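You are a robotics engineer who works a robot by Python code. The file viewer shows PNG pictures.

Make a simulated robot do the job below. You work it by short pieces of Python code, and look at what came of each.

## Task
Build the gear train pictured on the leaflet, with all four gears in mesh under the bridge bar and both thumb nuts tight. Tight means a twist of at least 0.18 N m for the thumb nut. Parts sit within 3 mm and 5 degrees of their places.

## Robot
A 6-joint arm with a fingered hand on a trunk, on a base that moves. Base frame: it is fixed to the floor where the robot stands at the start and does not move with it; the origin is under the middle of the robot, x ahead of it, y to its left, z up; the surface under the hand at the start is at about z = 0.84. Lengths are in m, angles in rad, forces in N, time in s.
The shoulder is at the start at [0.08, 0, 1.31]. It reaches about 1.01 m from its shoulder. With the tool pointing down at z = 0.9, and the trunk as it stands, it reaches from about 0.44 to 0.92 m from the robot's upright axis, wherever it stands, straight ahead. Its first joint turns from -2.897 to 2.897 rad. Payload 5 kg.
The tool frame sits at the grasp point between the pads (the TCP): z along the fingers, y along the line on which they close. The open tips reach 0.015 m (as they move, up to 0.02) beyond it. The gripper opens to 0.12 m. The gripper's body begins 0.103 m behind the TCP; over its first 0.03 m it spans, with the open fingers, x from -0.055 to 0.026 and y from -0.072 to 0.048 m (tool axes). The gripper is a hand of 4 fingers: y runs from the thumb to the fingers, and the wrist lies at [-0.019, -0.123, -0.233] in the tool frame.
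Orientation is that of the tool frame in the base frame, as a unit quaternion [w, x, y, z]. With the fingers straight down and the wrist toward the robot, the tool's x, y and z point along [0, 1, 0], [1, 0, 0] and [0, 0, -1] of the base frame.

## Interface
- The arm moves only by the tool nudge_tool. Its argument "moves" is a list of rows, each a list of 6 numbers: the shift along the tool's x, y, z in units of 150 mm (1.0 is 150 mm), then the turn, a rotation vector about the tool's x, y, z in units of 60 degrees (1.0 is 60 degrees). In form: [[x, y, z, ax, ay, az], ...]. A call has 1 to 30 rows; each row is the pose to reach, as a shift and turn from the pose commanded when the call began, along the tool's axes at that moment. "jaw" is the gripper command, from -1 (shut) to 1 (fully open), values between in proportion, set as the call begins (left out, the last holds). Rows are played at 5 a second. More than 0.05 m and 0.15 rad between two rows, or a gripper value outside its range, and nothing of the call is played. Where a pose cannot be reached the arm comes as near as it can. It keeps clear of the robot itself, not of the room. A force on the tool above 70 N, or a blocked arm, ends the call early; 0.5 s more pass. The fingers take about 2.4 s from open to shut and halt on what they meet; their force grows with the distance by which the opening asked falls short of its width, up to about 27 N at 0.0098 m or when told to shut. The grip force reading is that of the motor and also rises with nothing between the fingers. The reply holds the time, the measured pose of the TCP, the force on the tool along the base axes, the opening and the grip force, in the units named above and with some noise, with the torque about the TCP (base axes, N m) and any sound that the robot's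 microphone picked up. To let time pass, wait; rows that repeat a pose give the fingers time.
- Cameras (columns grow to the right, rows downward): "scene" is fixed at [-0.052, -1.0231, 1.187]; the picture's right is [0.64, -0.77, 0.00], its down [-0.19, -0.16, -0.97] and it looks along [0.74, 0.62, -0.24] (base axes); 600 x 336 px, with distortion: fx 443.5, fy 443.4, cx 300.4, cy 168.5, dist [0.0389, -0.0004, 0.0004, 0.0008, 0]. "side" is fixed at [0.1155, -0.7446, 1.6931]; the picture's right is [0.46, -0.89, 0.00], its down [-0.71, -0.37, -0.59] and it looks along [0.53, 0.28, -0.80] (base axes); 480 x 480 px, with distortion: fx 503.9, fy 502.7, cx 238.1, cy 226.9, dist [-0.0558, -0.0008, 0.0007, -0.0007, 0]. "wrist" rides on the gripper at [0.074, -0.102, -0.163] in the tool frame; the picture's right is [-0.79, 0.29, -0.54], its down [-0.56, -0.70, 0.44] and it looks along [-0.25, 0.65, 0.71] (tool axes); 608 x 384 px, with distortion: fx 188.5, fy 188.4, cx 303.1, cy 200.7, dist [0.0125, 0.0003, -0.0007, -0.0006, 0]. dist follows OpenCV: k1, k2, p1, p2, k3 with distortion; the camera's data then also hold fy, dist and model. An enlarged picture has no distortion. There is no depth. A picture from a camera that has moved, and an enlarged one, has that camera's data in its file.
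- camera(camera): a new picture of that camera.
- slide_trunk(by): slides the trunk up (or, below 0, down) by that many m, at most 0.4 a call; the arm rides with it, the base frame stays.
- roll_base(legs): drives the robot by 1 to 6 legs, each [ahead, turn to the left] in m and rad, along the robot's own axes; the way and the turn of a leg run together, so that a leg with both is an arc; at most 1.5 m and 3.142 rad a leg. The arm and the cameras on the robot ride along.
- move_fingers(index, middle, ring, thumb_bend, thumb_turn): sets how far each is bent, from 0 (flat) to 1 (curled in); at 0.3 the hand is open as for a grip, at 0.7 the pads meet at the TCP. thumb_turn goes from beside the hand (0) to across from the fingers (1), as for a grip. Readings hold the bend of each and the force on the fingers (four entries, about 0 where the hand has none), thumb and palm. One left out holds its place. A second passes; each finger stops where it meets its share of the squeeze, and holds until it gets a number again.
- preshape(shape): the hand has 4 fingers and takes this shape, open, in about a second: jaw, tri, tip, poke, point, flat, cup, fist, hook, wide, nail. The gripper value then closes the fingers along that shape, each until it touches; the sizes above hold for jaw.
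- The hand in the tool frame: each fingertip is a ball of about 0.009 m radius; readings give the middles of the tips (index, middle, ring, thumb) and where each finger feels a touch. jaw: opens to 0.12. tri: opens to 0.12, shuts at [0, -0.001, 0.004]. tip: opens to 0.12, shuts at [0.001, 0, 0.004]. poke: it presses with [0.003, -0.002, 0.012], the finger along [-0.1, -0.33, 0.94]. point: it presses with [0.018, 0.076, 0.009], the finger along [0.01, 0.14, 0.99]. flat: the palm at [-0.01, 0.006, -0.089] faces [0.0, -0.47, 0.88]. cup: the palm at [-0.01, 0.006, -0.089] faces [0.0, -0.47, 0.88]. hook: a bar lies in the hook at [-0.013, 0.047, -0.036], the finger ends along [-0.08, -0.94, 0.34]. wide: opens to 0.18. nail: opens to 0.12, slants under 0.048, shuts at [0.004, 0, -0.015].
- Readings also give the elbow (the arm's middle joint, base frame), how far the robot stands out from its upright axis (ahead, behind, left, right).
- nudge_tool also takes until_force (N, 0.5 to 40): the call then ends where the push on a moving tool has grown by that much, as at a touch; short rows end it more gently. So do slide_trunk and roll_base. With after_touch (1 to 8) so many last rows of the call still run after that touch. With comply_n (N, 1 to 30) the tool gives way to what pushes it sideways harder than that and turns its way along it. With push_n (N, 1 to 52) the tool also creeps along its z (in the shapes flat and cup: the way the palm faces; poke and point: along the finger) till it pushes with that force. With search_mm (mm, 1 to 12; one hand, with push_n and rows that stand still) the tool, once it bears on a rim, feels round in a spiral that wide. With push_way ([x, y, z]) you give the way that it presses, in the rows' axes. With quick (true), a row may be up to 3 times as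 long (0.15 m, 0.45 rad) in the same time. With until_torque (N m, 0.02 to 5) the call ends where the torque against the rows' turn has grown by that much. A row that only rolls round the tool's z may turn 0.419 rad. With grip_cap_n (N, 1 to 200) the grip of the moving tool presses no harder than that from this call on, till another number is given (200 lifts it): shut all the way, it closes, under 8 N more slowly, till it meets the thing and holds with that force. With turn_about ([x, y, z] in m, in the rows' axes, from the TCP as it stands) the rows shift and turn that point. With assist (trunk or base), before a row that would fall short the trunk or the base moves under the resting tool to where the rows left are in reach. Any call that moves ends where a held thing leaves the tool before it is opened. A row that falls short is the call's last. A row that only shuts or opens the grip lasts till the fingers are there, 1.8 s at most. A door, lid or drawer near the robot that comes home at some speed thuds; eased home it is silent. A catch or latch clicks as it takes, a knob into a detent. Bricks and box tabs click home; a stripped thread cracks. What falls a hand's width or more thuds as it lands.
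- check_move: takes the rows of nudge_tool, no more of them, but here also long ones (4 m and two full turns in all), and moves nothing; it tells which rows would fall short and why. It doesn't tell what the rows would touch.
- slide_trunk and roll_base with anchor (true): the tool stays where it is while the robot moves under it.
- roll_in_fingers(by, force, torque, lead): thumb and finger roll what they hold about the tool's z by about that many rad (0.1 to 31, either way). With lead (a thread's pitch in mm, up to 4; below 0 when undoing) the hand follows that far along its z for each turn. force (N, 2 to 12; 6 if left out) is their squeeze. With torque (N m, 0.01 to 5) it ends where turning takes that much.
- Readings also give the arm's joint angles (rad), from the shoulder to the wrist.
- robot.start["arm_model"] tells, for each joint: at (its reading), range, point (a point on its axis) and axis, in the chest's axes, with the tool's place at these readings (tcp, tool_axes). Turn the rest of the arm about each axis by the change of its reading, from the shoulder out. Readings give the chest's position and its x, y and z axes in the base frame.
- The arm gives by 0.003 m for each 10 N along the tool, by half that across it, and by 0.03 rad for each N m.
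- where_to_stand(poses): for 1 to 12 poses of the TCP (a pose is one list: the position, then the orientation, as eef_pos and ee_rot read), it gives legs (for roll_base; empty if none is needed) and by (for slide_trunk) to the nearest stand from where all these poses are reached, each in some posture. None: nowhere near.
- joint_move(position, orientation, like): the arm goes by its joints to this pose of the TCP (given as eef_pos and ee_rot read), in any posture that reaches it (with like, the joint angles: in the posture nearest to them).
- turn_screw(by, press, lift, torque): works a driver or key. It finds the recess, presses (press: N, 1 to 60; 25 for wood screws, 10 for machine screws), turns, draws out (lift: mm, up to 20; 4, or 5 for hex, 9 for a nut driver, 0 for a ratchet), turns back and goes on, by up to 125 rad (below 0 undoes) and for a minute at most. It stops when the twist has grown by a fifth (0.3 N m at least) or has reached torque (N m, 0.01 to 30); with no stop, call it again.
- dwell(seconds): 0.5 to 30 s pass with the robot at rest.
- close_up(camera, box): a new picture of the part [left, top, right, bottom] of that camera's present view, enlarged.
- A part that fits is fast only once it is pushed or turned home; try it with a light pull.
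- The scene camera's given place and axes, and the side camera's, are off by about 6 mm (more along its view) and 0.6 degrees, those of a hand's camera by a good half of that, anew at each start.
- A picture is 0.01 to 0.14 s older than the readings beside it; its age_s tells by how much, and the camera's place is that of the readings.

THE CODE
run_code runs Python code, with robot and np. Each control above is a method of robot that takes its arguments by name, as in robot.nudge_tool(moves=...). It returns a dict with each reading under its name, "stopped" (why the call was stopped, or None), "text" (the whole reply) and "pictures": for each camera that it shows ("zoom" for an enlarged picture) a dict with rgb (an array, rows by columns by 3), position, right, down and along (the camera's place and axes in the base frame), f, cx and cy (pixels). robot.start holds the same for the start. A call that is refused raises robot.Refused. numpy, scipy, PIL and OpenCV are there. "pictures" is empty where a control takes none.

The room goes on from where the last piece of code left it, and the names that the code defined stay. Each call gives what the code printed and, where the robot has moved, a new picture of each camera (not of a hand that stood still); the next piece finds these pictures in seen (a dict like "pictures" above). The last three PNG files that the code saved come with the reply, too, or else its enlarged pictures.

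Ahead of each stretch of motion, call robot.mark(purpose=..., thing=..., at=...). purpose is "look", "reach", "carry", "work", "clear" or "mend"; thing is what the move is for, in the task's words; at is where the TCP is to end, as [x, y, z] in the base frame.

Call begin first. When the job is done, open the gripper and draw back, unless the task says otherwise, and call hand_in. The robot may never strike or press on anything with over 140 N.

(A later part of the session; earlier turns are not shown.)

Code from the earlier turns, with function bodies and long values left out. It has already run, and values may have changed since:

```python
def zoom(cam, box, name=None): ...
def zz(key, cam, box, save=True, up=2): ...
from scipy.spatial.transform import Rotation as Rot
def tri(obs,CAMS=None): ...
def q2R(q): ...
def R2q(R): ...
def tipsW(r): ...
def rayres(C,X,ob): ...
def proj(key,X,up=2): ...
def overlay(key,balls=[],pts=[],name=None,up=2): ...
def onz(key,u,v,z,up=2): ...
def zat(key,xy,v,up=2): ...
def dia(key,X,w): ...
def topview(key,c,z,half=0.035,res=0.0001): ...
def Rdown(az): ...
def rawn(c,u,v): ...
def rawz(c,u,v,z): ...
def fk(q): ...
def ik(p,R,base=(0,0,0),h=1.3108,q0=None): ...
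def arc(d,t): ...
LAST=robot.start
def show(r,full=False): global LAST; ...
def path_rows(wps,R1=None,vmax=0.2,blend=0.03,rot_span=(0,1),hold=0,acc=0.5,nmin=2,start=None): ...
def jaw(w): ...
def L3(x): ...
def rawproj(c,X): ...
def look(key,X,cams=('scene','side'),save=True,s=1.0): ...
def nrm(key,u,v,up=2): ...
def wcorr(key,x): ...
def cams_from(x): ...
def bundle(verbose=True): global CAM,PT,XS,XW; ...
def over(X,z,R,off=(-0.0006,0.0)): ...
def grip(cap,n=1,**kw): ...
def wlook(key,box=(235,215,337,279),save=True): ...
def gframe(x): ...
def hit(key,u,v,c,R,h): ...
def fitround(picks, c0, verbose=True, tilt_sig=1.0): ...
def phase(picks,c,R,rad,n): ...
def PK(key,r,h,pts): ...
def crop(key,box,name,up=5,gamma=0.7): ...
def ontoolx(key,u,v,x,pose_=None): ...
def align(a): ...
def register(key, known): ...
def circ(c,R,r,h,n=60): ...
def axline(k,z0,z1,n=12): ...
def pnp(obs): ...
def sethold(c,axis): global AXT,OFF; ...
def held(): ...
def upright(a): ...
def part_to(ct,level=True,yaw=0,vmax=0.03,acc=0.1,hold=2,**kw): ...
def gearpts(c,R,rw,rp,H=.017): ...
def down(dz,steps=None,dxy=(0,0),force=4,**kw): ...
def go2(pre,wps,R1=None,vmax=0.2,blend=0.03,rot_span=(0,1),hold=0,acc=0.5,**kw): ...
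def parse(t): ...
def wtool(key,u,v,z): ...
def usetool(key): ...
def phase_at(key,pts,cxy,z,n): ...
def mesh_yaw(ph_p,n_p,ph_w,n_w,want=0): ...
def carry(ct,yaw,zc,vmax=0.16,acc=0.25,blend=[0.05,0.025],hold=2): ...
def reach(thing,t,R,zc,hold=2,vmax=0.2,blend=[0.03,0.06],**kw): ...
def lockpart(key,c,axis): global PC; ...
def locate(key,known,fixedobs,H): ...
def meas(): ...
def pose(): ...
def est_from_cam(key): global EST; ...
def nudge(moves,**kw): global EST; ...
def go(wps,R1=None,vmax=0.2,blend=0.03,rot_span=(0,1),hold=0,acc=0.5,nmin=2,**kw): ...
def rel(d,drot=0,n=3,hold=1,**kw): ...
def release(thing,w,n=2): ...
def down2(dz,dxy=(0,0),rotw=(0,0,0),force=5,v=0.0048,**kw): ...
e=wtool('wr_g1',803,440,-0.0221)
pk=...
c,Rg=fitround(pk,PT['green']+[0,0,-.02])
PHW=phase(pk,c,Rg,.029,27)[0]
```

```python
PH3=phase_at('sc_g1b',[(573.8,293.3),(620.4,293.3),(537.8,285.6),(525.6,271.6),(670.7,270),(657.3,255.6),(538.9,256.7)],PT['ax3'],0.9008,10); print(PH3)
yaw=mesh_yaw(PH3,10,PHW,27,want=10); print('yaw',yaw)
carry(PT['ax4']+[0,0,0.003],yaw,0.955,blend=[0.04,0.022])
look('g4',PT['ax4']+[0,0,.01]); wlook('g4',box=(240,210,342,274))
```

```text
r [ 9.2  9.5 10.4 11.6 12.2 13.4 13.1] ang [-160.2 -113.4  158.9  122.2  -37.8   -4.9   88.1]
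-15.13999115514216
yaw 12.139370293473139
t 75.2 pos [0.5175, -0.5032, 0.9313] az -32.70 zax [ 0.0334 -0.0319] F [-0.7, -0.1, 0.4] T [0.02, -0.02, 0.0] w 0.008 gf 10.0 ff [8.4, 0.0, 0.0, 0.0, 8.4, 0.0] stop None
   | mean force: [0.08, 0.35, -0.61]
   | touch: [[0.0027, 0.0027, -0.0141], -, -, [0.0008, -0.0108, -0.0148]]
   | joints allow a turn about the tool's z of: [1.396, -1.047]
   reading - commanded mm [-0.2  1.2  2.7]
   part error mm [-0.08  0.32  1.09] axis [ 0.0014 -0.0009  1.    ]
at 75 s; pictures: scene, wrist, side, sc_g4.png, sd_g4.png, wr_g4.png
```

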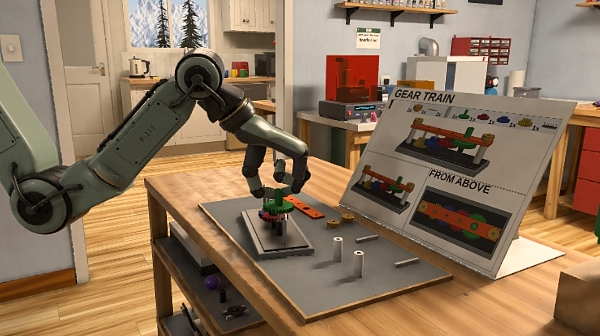

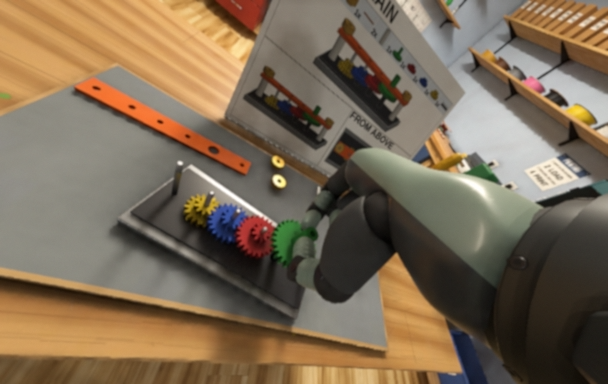

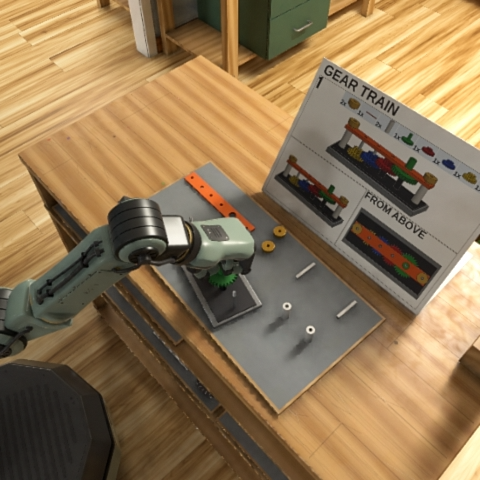

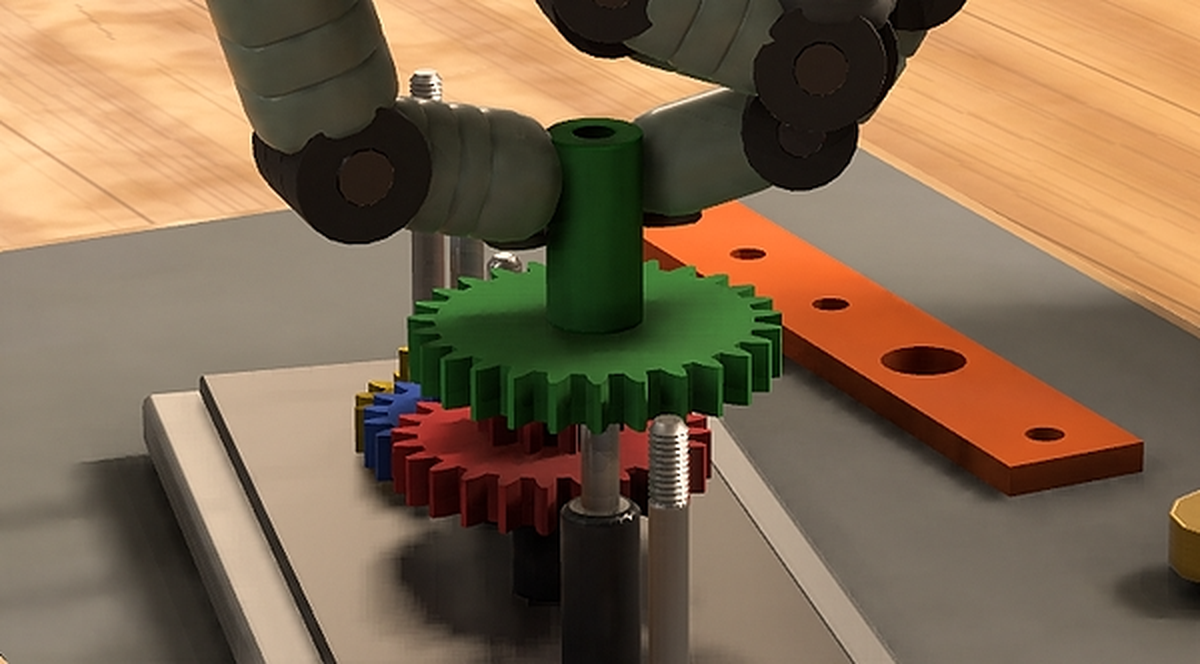

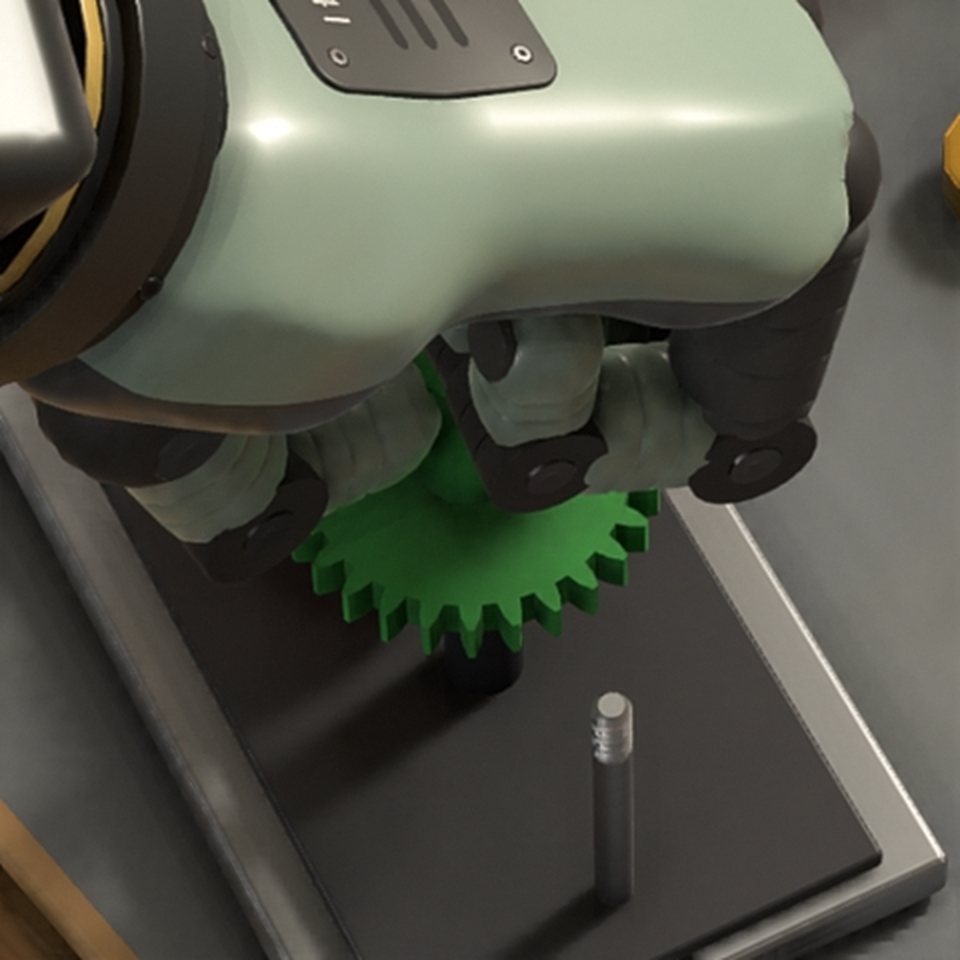

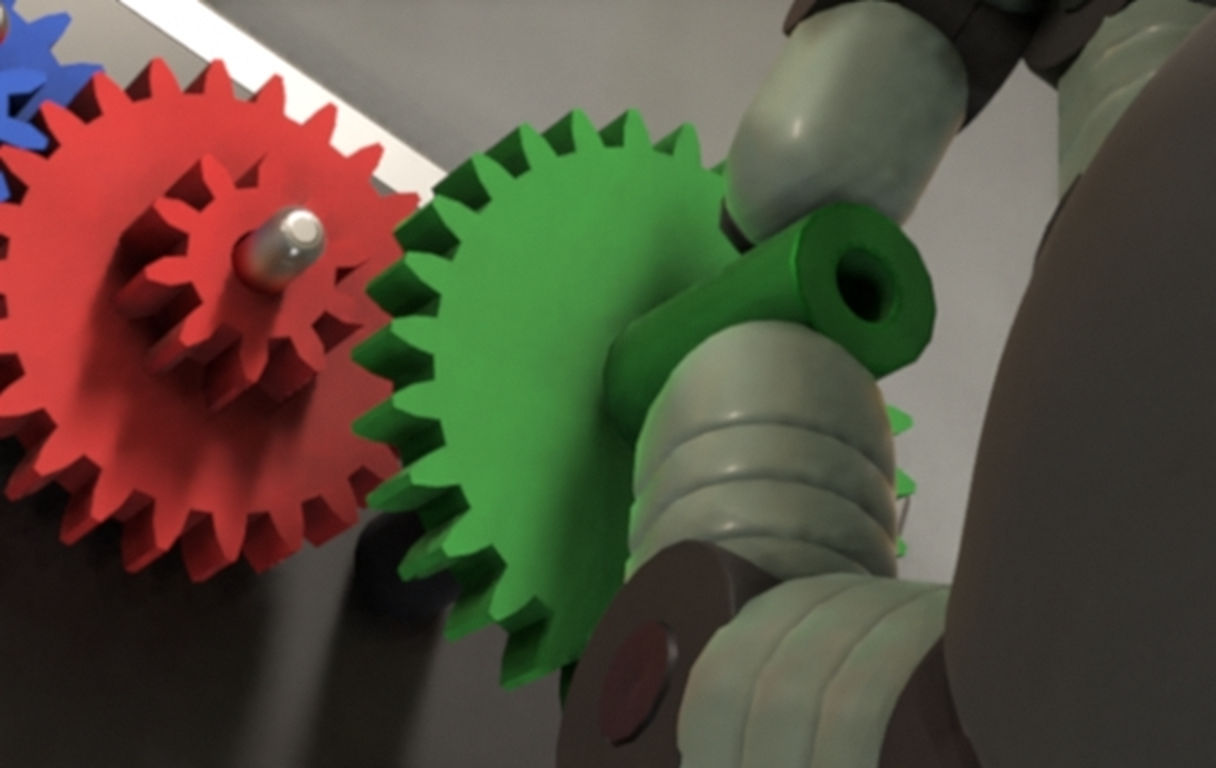

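```python
register('wr_g4',[(PT['ax3'],(303,228))])
pk=PK('wr_g4',0,.038,[(866,285)])+PK('sc_g4',0,.038,[(594,131.5)])\
 +PK('wr_g4',.029,.008,[(691,124),(634,110),(579,109),(526,125),(478,155),(437,198),(407,256),(391,324),(393,400),(411,475),(913,422),(915,488)])+PK('wr_g4',.029,0,[(433,190),(395,234),(366,290),(352,356),(353,427),(367,502),(401,577),(447,637),(502,685)])\
 +PK('sc_g4',.029,0,[(605,433),(560,433),(517,431),(477,423),(444,412),(718,418),(749,406),(769,393)])+PK('sd_g4',.029,0,[(471,658),(514,653),(427,654),(557,637),(385,642),(595,613),(346,621),(626,584),(316,591),(647,550)])
c,Rg=fitround(pk,PT['ax4']+[0,0,.005]); PHW=phase(pk,c,Rg,.029,27); print(PHW,'error',(c-PT['ax4'])*1000)
c3,Rg3=fitround([q for q in pk if not q[0].startswith('wr')],PT['ax4']+[0,0,.005],tilt_sig=0.02);print('error fixed',(c3-PT['ax4'])*1000)
PH3b=phase_at('wr_g4',[(207,156),(158,200),(145,272),(182,341),(253,380),(320,371),(359,314),(270,155)],PT['ax3'],0.9008,10); print(PH3b,PH3)
print('yaw',mesh_yaw(PH3b,10,PHW[0],27))
```

```text
reg [ 0.3134  0.7704 -0.27  ] [-0.03 -0.01]
bottom centre [ 0.5159 -0.4999  0.9153] axis [-0.0017 -0.0067  1.    ] tilt deg 0.40 rms 0.27
 in tool [ 0.0028 -0.0044  0.0141] [-0.0153  0.0501 -0.9986]
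(np.float64(-3.568169661468156), np.float64(0.8760514735600351)) error [0.5119 1.5936 4.6468]
bottom centre [ 0.5164 -0.4997  0.9154] axis [-0.0124 -0.0088  0.9999] tilt deg 0.87 rms 0.14
 in tool [ 0.0031 -0.0041  0.0141] [-0.0229  0.0422 -0.9988]
error fixed [0.9938 1.7269 4.666 ]
  r [11.9 11.4 11.3 11.1 11.3 11.6 11.1 11.8] ang [  19.8   55.3   93.4  131.3  171.  -153.7 -115.6  -12.6]
-12.41600490898577 -15.13999115514216
yaw -2.933856621918326
at 75 s; pictures: none, as the robot has not moved
```

```python
def insert(ct,ztop,zend,yaw=0,level=True,force=6,v=0.0048,extra=[],**kw):
    # one flowing move: line the held part up over ct at ztop, then straight down to zend
    p,Rt=pose(); c,a=held()
    Rw=Rot.from_euler('z',yaw,degrees=True).as_matrix()@(upright(a) if level else np.eye(3)); rv=Rot.from_matrix(Rw).as_rotvec()
    rows=[]
    def row(f,z):
        cn=np.r_[c[:2]+f*(np.array(ct[:2])-c[:2]),z]; Rf=Rot.from_rotvec(rv*f).as_matrix(); pn=cn+Rf@(p-c)
        rows.append(list(Rt.T@(pn-p)/0.15)+list(Rt.T@(rv*f)/(np.pi/3)))
    for f,g in [(0.35,0.15),(0.8,0.45),(1,0.75),(1,1)]: row(f,c[2]+g*(ztop-c[2]))
    dz=ztop-zend; steps=[0.0012,0.003,0.006]
    while steps[-1]<dz-0.006: steps.append(steps[-1]+v)
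    steps=[s for s in steps if s<dz-0.003]+[s for s in [dz-0.002,dz-0.0007,dz] if s>0]
    for s in steps: row(1,ztop-s)
    r=nudge(rows,until_force=force,**kw); print('   part at',held()); return r
sethold((c+c3)/2,[-0.005,-0.007,1])
insert(PT['ax4'],0.9115,0.8925,yaw=-3)
look('g5',PT['ax4']+[0,0,-.005],cams=['scene']); wlook('g5',box=(240,210,342,274))
```

```text
t 77.9 pos [0.5168, -0.5053, 0.908] az -35.82 zax [ 0.0263 -0.0382] F [0.4, 0.4, 3.2] T [0.04, 0.03, -0.01] w 0.0085 gf 9.5 ff [10.2, 0.1, 0.1, 0.1, 9.8, 0.0] stop None
   | touch: [[0.0037, 0.004, -0.0127], -, -, [0.0009, -0.01, -0.014]]
   | joints allow a turn about the tool's z of: [1.571, -1.222]
   reading - commanded mm [0.  0.5 1.2]
   part at (array([ 0.5154, -0.5013,  0.893 ]), array([ 0.0008, -0.0015,  1.    ]))
at 78 s; pictures: scene, wrist, side, sc_g5.png, wr_g5.png
```

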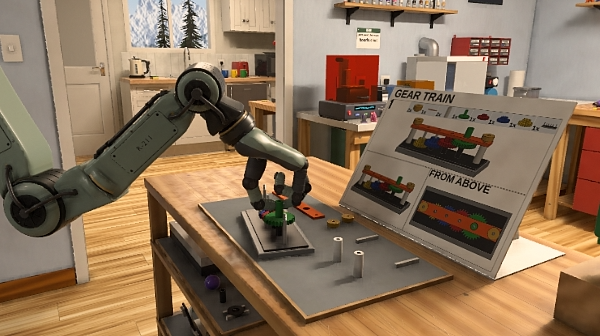

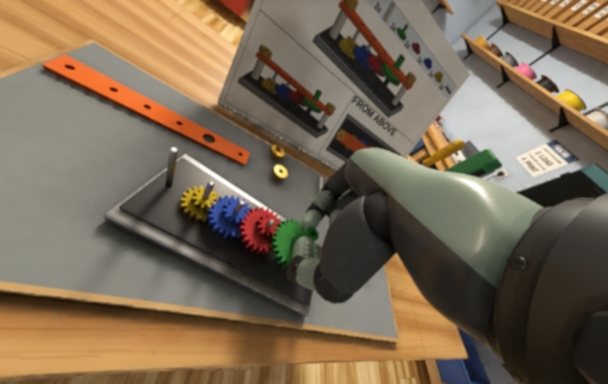

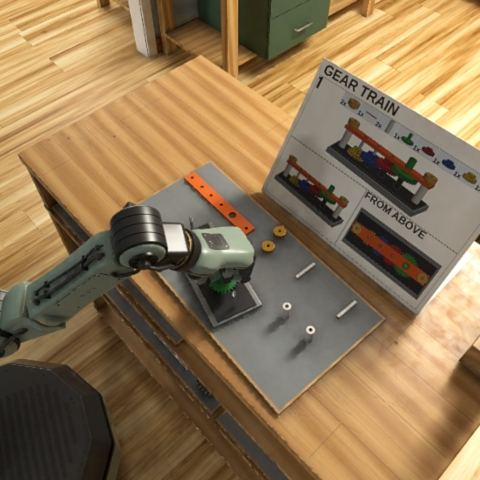

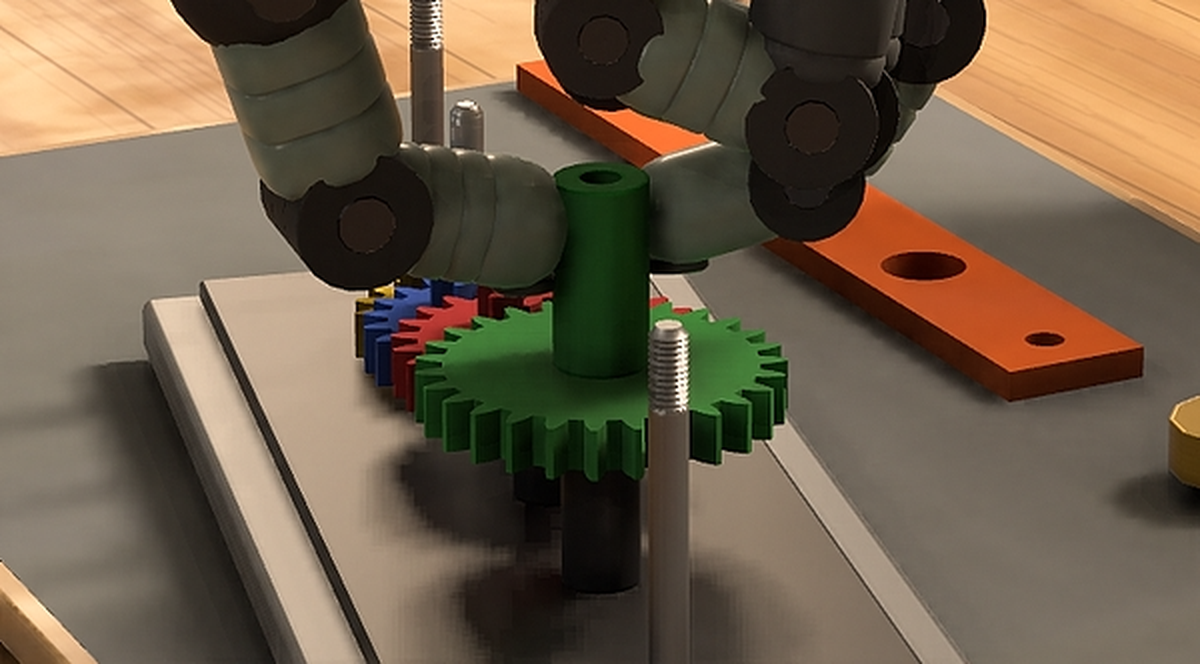

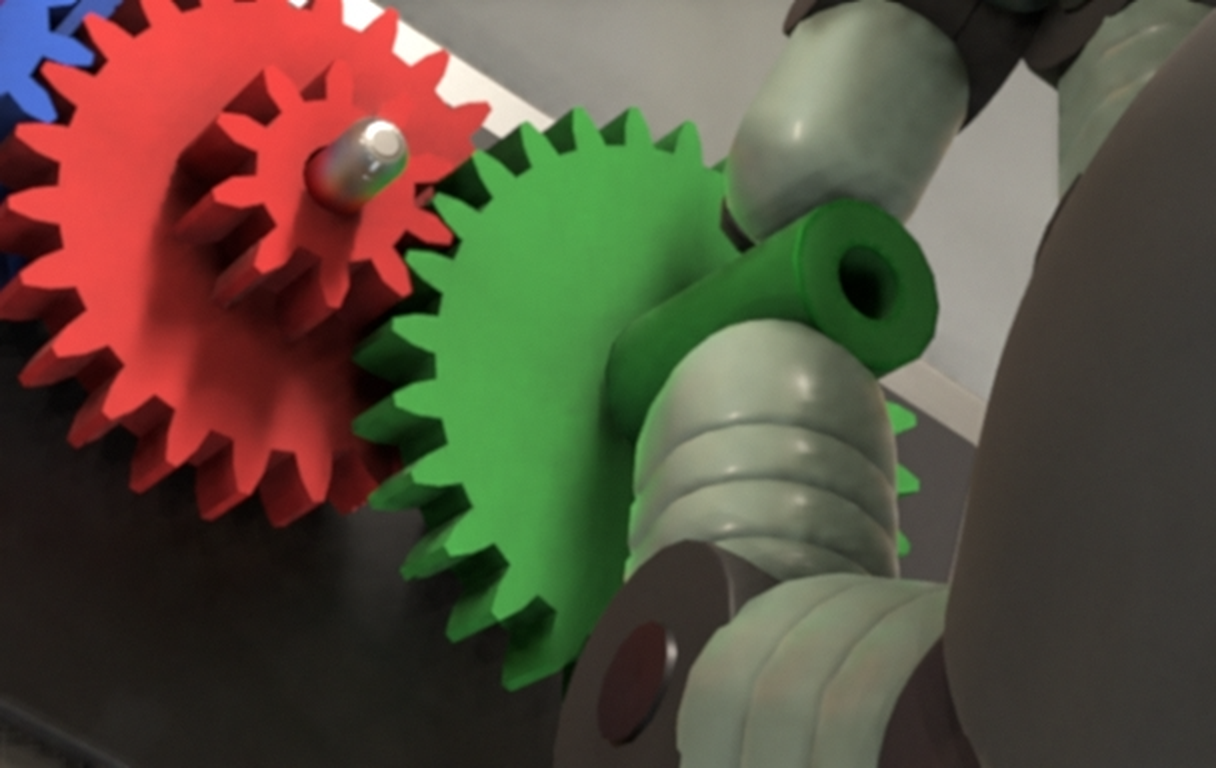

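```python
R=Rdown(-45); t=over(PT['sp2'],0.8675,R,(0.0047,-0.001))
release('green gear',0.027)
reach('spacer',t,R,0.955)
p,Rt=pose(); e=Rt.T@(PT['sp2']-p); print(LAST['fingertips'],e)
look('s1',PT['sp2']+[0,0,-.01],cams=['scene']); wlook('s1',box=(245,195,347,259)); look('s1b',PT['ax3']+[0,0,-.01],cams=['side'])
```

```text
t 79.5 pos [0.5166, -0.5059, 0.9058] az -35.83 zax [ 0.0236 -0.0374] F [0.3, 0.2, -1.1] T [0.01, -0.04, -0.03] w 0.0285 gf 0.0 ff [0.1, 0.0, 0.1, 0.1, 0.0, 0.0] stop None
   | mean force: [0.06, 0.14, 1.0]
   | joints allow a turn about the tool's z of: [1.571, -1.222]
   reading - commanded mm [-0.2 -0.3 -1.5]
t 82.4 pos [0.4978, -0.6868, 0.8662] az -44.72 zax [-0.0015  0.0037] F [-0.1, -0.5, -0.6] T [0.02, 0.01, -0.02] w 0.0279 gf 0.0 ff [0.0, 0.0, 0.0, 0.0, 0.0, 0.0] stop None
   | mean force: [-0.43, 0.16, -0.2]
   | joints allow a turn about the tool's z of: [1.92, -1.047]
   reading - commanded mm [-1.5 -0.5 -1.3]
[[0.0038, 0.0232, -0.0153], [-0.0101, -0.0057, -0.0559], [-0.033, -0.0073, -0.0653], [0.0027, -0.0232, -0.0167]] [ 0.0051 -0.0008 -0.0222]
at 82 s; pictures: scene, wrist, side, sc_s1.png, wr_s1.png, sd_s1b.png
```

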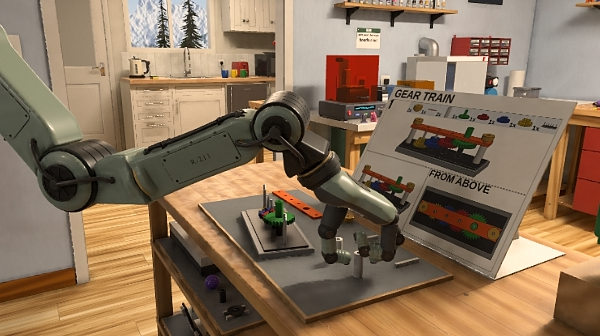

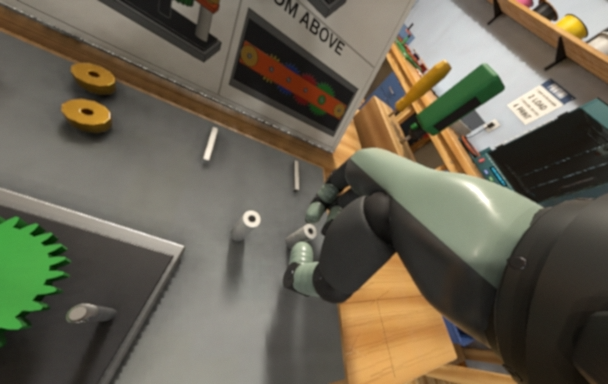

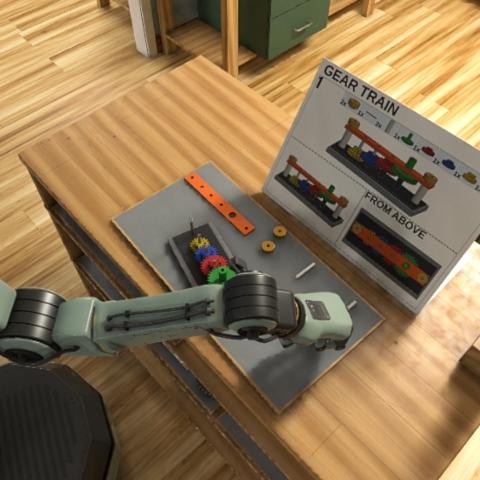

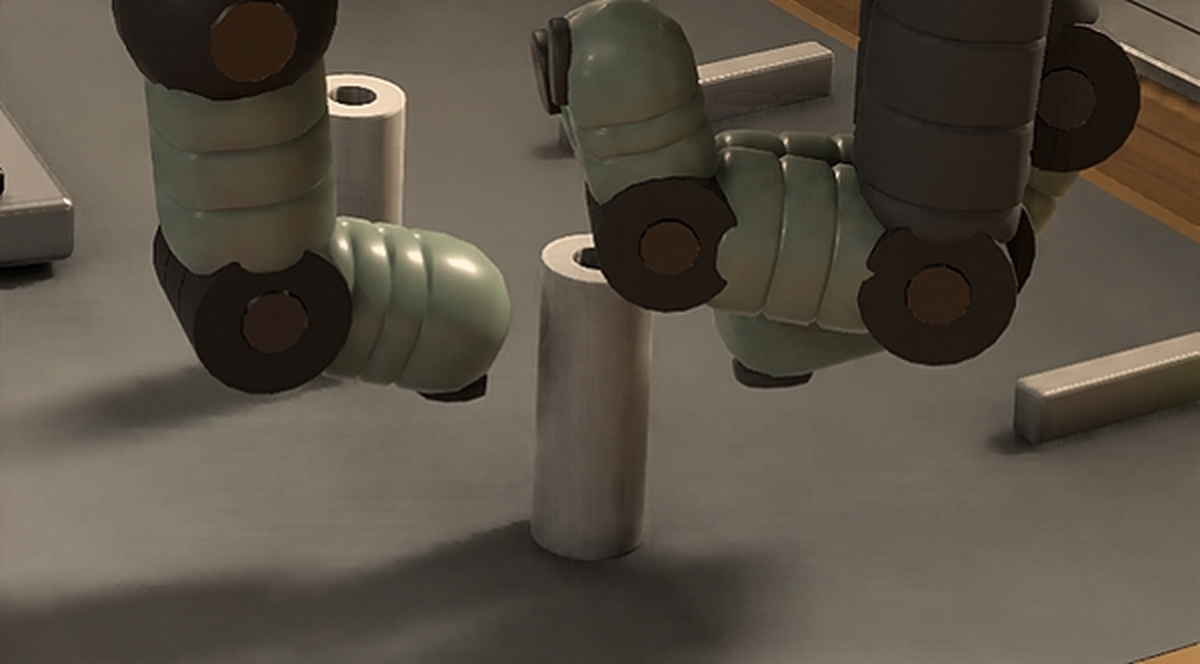

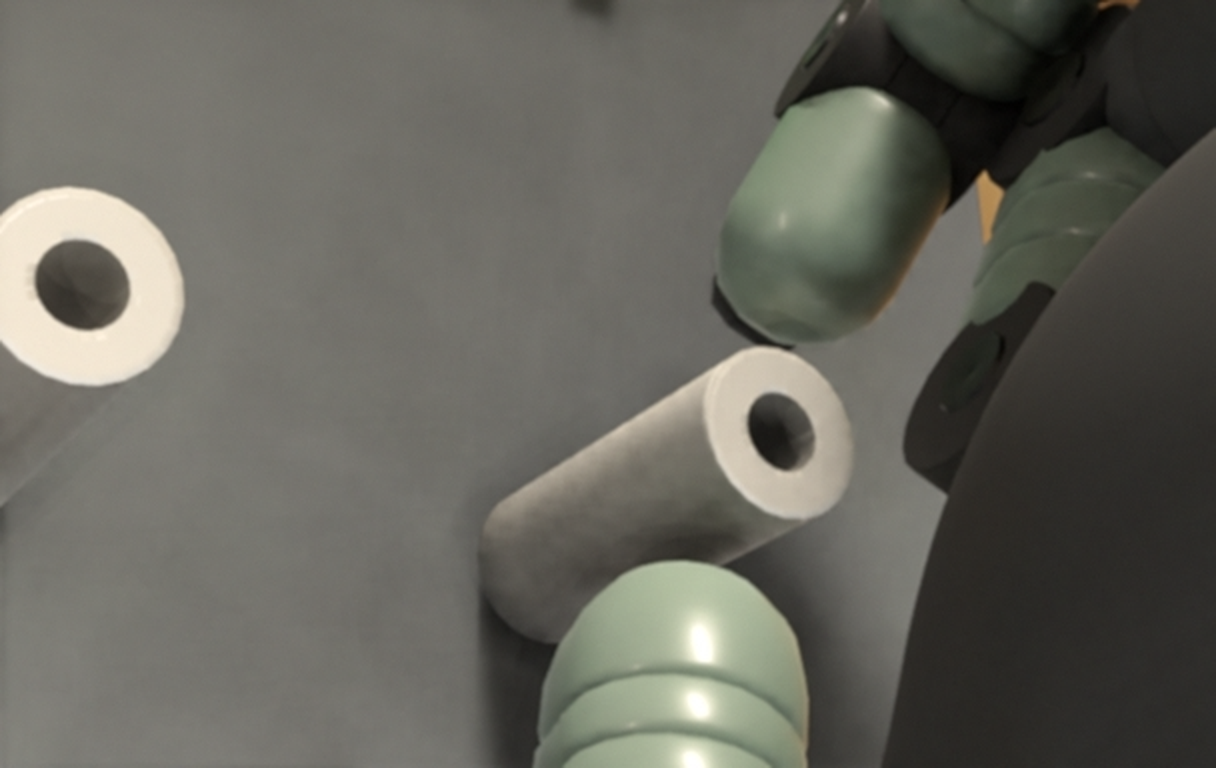

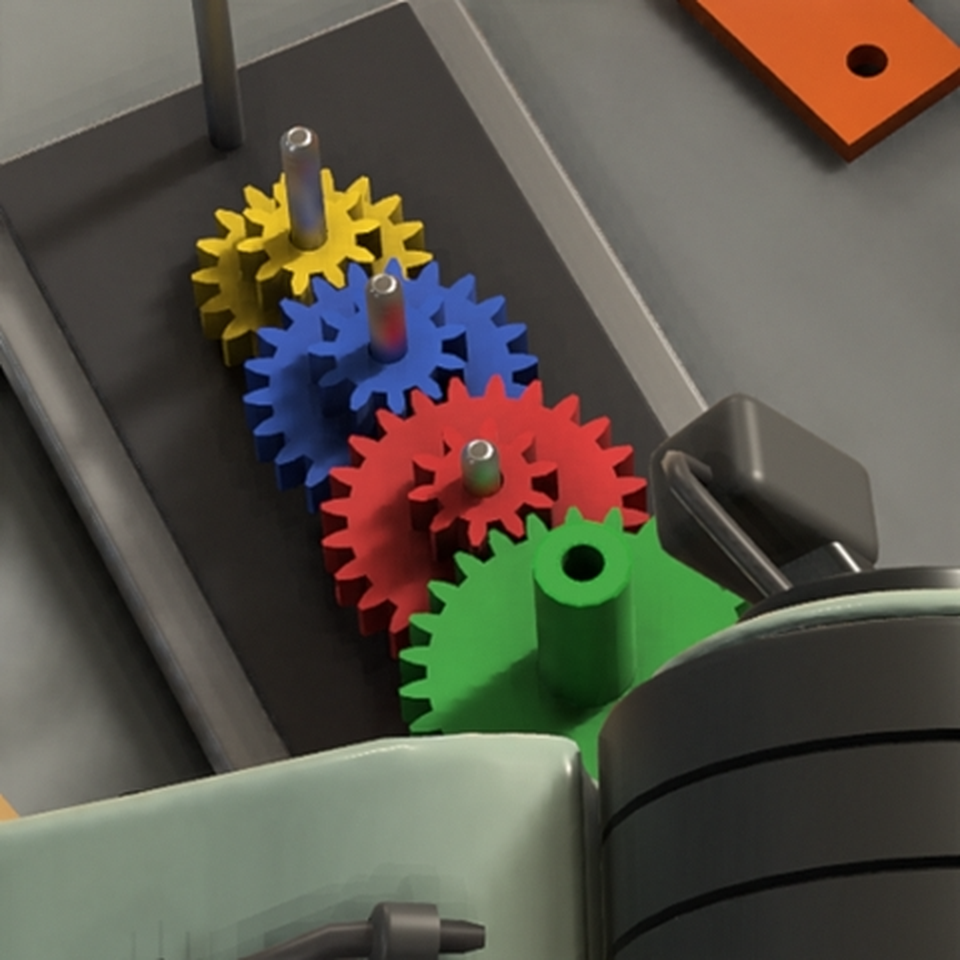

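```python
e=wtool('wr_s1',782,431,-0.0225); print(e)
rel([np.clip(e[0]-0.0035,-.002,.002),np.clip(e[1]+0.001,-.002,.002),0],n=2,hold=3,jaw=-1,grip_cap_n=9)
print(LAST['fingertips'])
robot.mark(purpose='carry',thing='spacer',at=L3([0.487,-0.541,0.884]))
ft=np.array(LAST['fingertips']); OFF=np.array([0.0035,(ft[0,1]+ft[3,1])/2+0.0006,0.0178]); AXT=np.array([0,0,-1.])
if min(LAST['finger forces'][0],LAST['finger forces'][4])>4:
    carry(PT['postB']+[0,0,0.005],10,0.965,blend=[0.04,0.015])
look('s2',PT['postB']+[0,0,.012]); wlook('s2',box=(240,210,342,274))
```

```text
[ 0.0035 -0.0005 -0.0225]
t 84.6 pos [0.501, -0.6866, 0.8666] az -44.82 zax [-0.0008  0.0018] F [0.4, -0.4, 0.7] T [-0.01, -0.02, 0.01] w 0.0084 gf 9.0 ff [7.6, 0.0, 0.0, 0.0, 7.0, 0.0] stop None
   | mean force: [0.02, -0.49, 0.12]
   | touch: [[0.004, 0.0047, -0.0131], -, -, [0.0034, -0.0089, -0.0173]]
   | joints allow a turn about the tool's z of: [1.92, -1.047]
   reading - commanded mm [ 1.7  0.2 -0.4]
[[0.0051, 0.0121, -0.0152], [-0.0114, -0.0043, -0.0679], [-0.033, -0.0077, -0.0751], [0.0032, -0.0157, -0.0171]]
t 87.3 pos [0.488, -0.5436, 0.9462] az -34.97 zax [-0.0008 -0.0027] F [0.2, 0.0, -0.4] T [0.02, -0.02, 0.03] w 0.0082 gf 8.7 ff [7.1, 0.1, 0.0, 0.0, 7.0, 0.1] stop None
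   | mean force: [0.27, -0.42, -0.14]
   | touch: [[0.0054, 0.0049, -0.0153], -, -, [0.0047, -0.0093, -0.0163]]
   | joints allow a turn about the tool's z of: [1.396, -0.873]
   reading - commanded mm [-0.7 -1.7  0. ]
   part error mm [-0.17 -0.43 -0.  ] axis [0.0003 0.0011 1.    ]
at 87 s; pictures: scene, wrist, side, sc_s2.png, sd_s2.png, wr_s2.png
```

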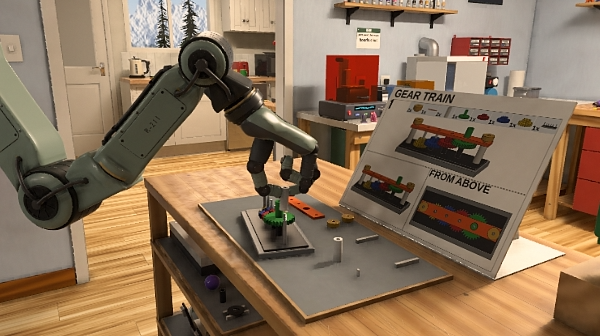

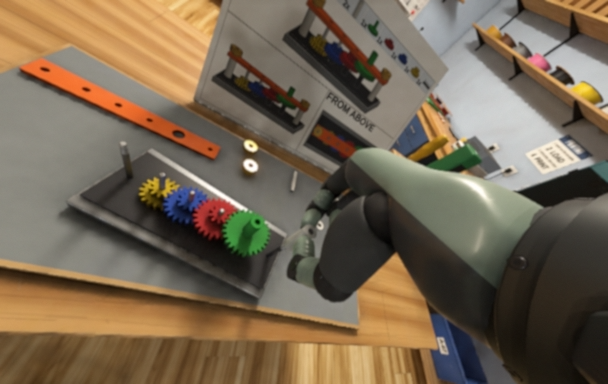

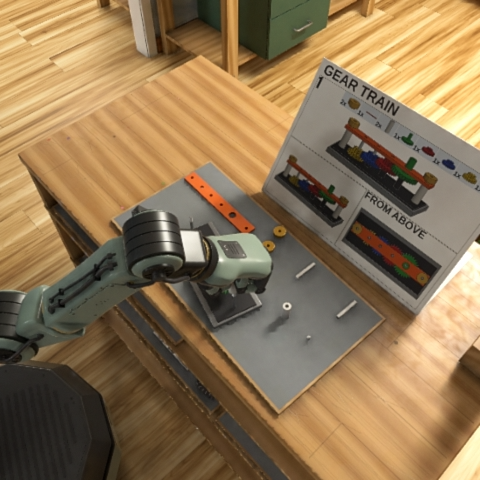

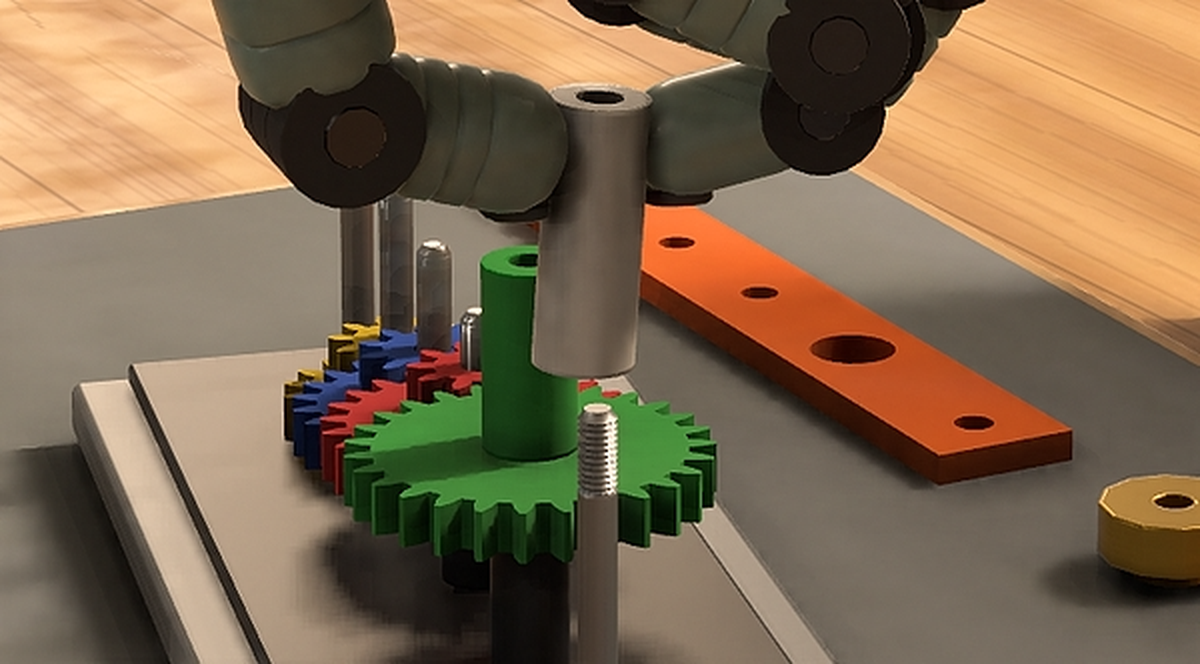

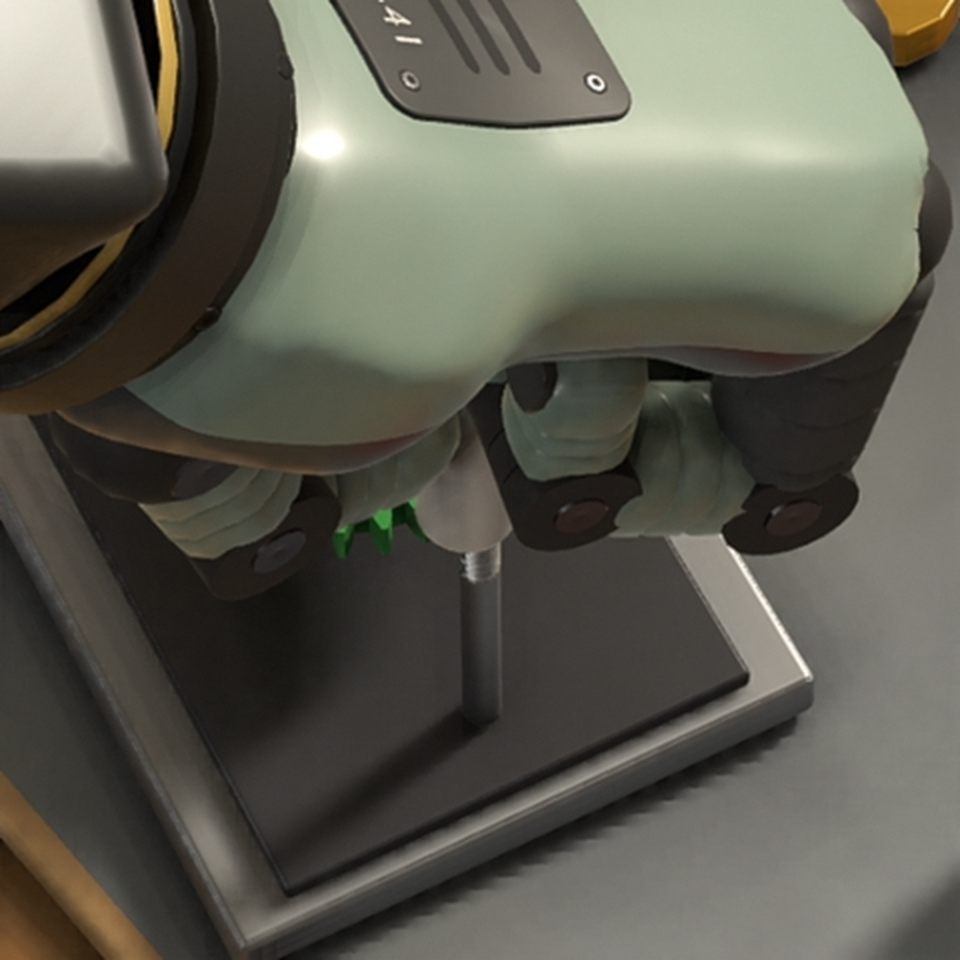

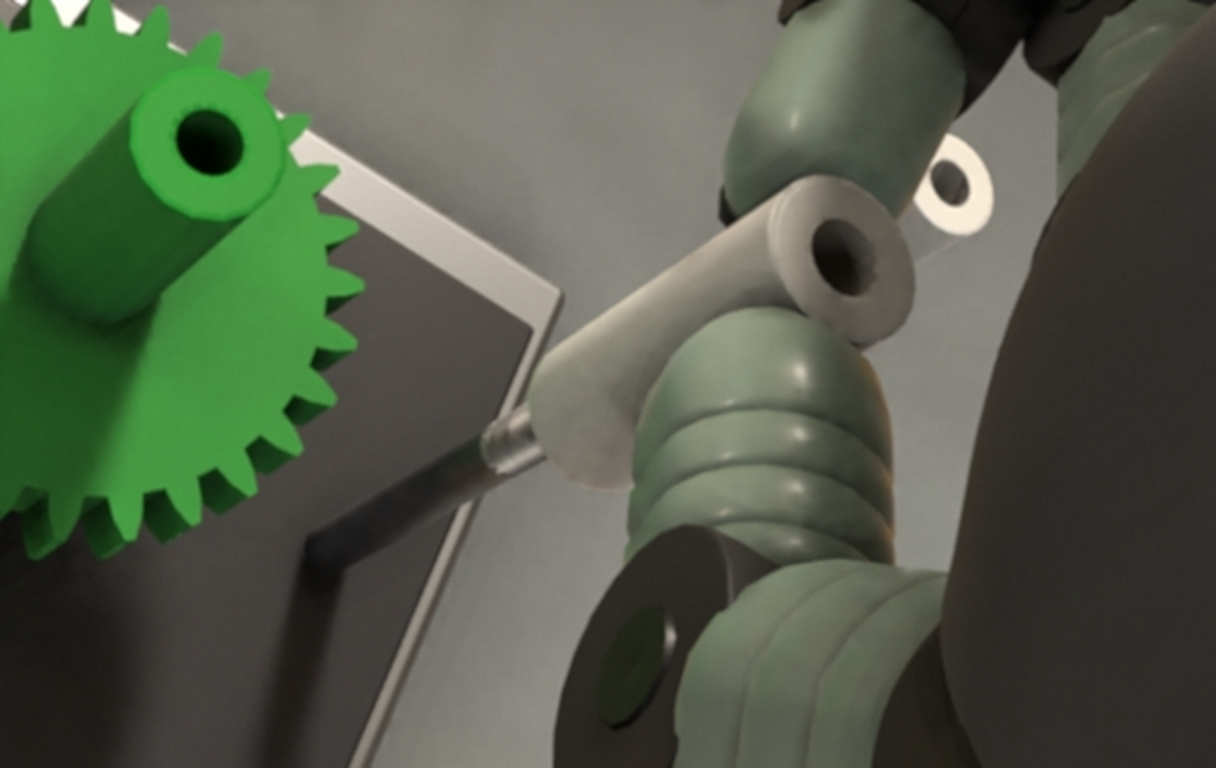

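```python
HUB=np.r_[PT['ax4'][:2],0.9309]
register('wr_s2',[(HUB,(210,142)),(PT['sp1'],(949,183)),(PT['pl1'],(534,327))])
pk=PK('wr_s2',0,.04,[(844,257)])+PK('sc_s2',0,.04,[(599,97)])+PK('wr_s2',.0075,0,[(528,405),(540,447),(570,476),(605,487),(537,370)])\
 +PK('sc_s2',.0075,0,[(533,365),(560,375),(585,378),(612,376),(634,368)])+PK('sd_s2',.0075,0,[(418,515),(435,541),(465,553),(495,546),(510,527)])
c,Rg=fitround(pk,PT['postB']+[0,0,.005]); print('error',(c-PT['postB'])*1000)
pts=circ(c,Rg,.0075,0,30)+circ(c,Rg,.0075,.04,30)+axline('postB',.8655,.9234)
for k in ['sc_s2','sd_s2','wr_s2']: overlay(k,pts=pts)
```

```text
reg [-0.3956  0.509   1.38  ] [-0.34 -0.24 -0.09 -0.02  0.45  0.26]
bottom centre [ 0.4878 -0.5373  0.9308] axis [ 0.0433 -0.0411  0.9982] tilt deg 3.42 rms 0.18
 in tool [ 0.0038 -0.0035  0.0154] [-0.01    0.0594 -0.9982]
error [-1.8711  1.0984  7.4339]
at 87 s; pictures: sc_s2_o.png, sd_s2_o.png, wr_s2_o.png
```

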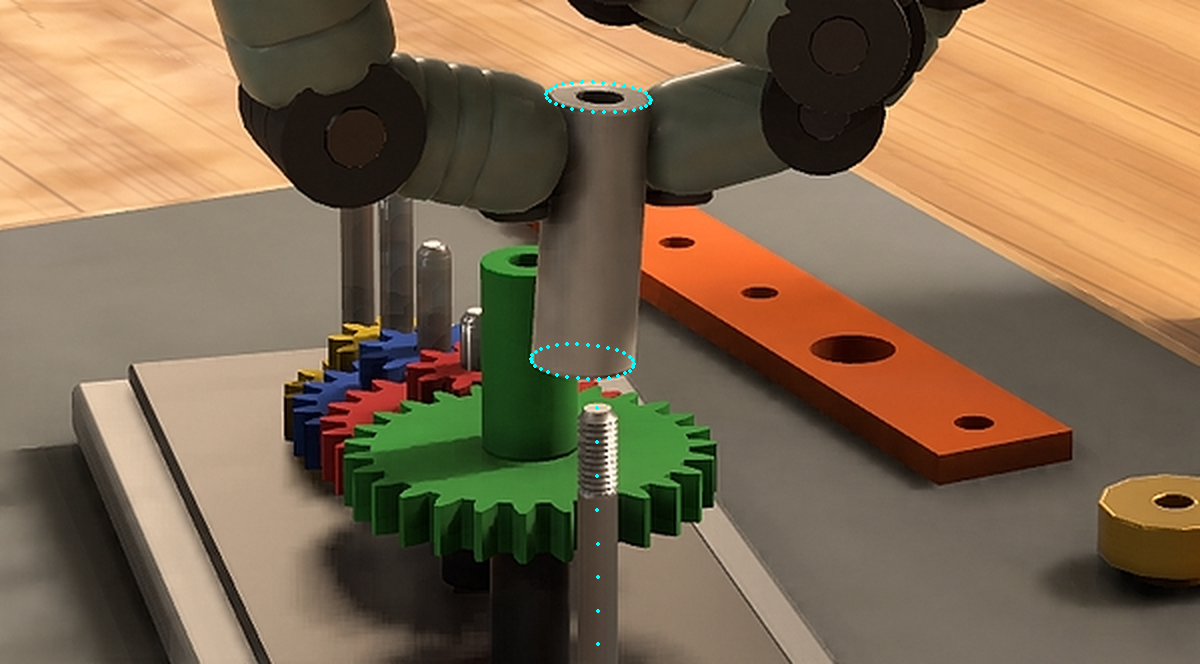

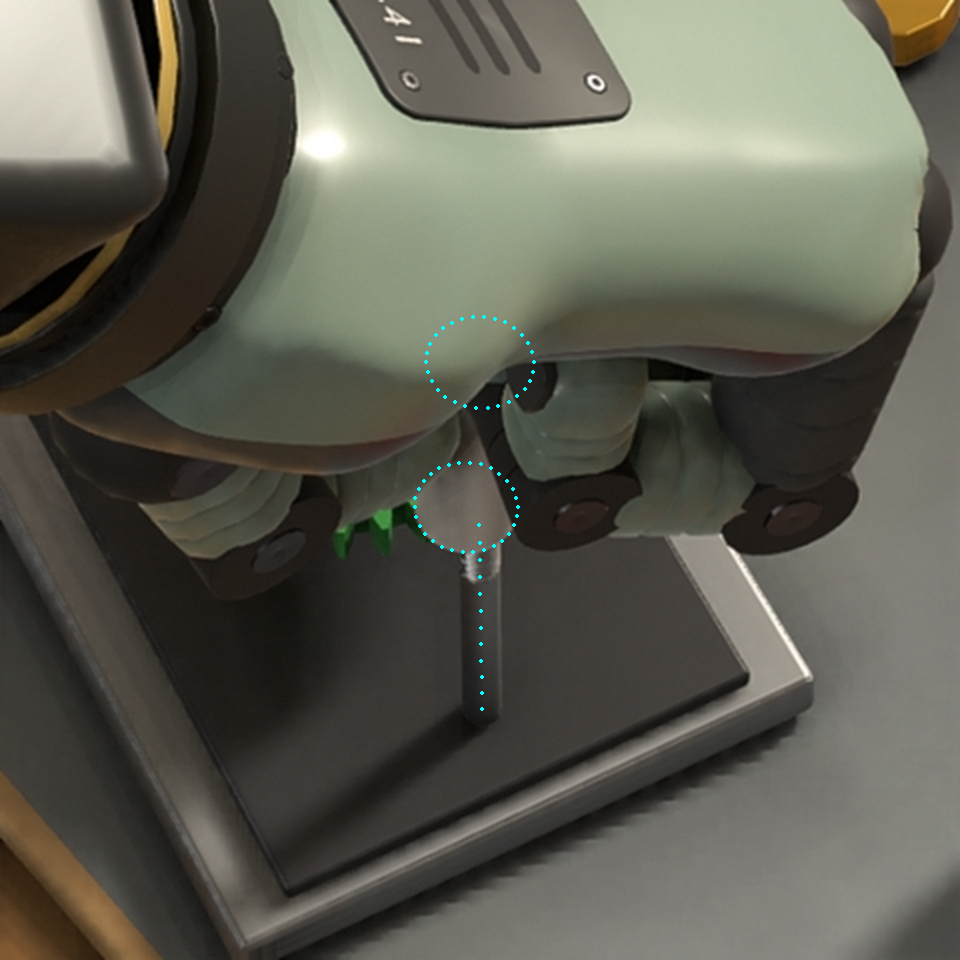

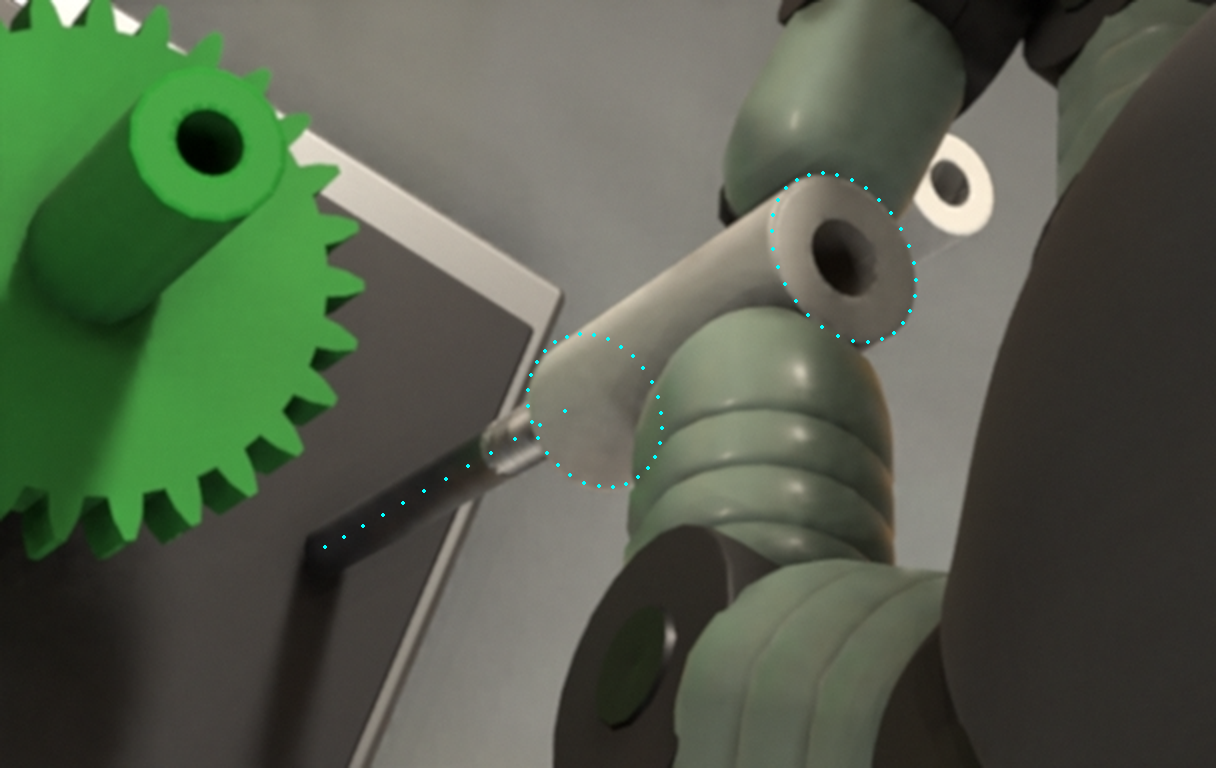

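```python
sethold(c,Rg[:,2])
insert(PT['postB'],0.9245,0.865,force=6)
look('s3',PT['postB']+[0,0,-.02],cams=['scene']); wlook('s3',box=(240,210,342,274))
```

```text
t 91.5 pos [0.4905, -0.5448, 0.8817] az -35.06 zax [ 0.0462 -0.0413] F [-2.4, -2.4, 1.6] T [0.03, -0.06, -0.04] w 0.0085 gf 9.4 ff [7.3, 0.0, 0.0, 0.0, 7.7, 0.1] stop None
   | touch: [[0.0047, 0.0045, -0.0134], -, -, [0.0037, -0.0095, -0.0157]]
   | joints allow a turn about the tool's z of: [1.745, -1.222]
   reading - commanded mm [ 0.8 -2.   1.1]
   part at (array([ 0.4899, -0.5389,  0.8655]), array([-0.0014, -0.0004,  1.    ]))
at 92 s; pictures: scene, wrist, side, sc_s3.png, wr_s3.png
```

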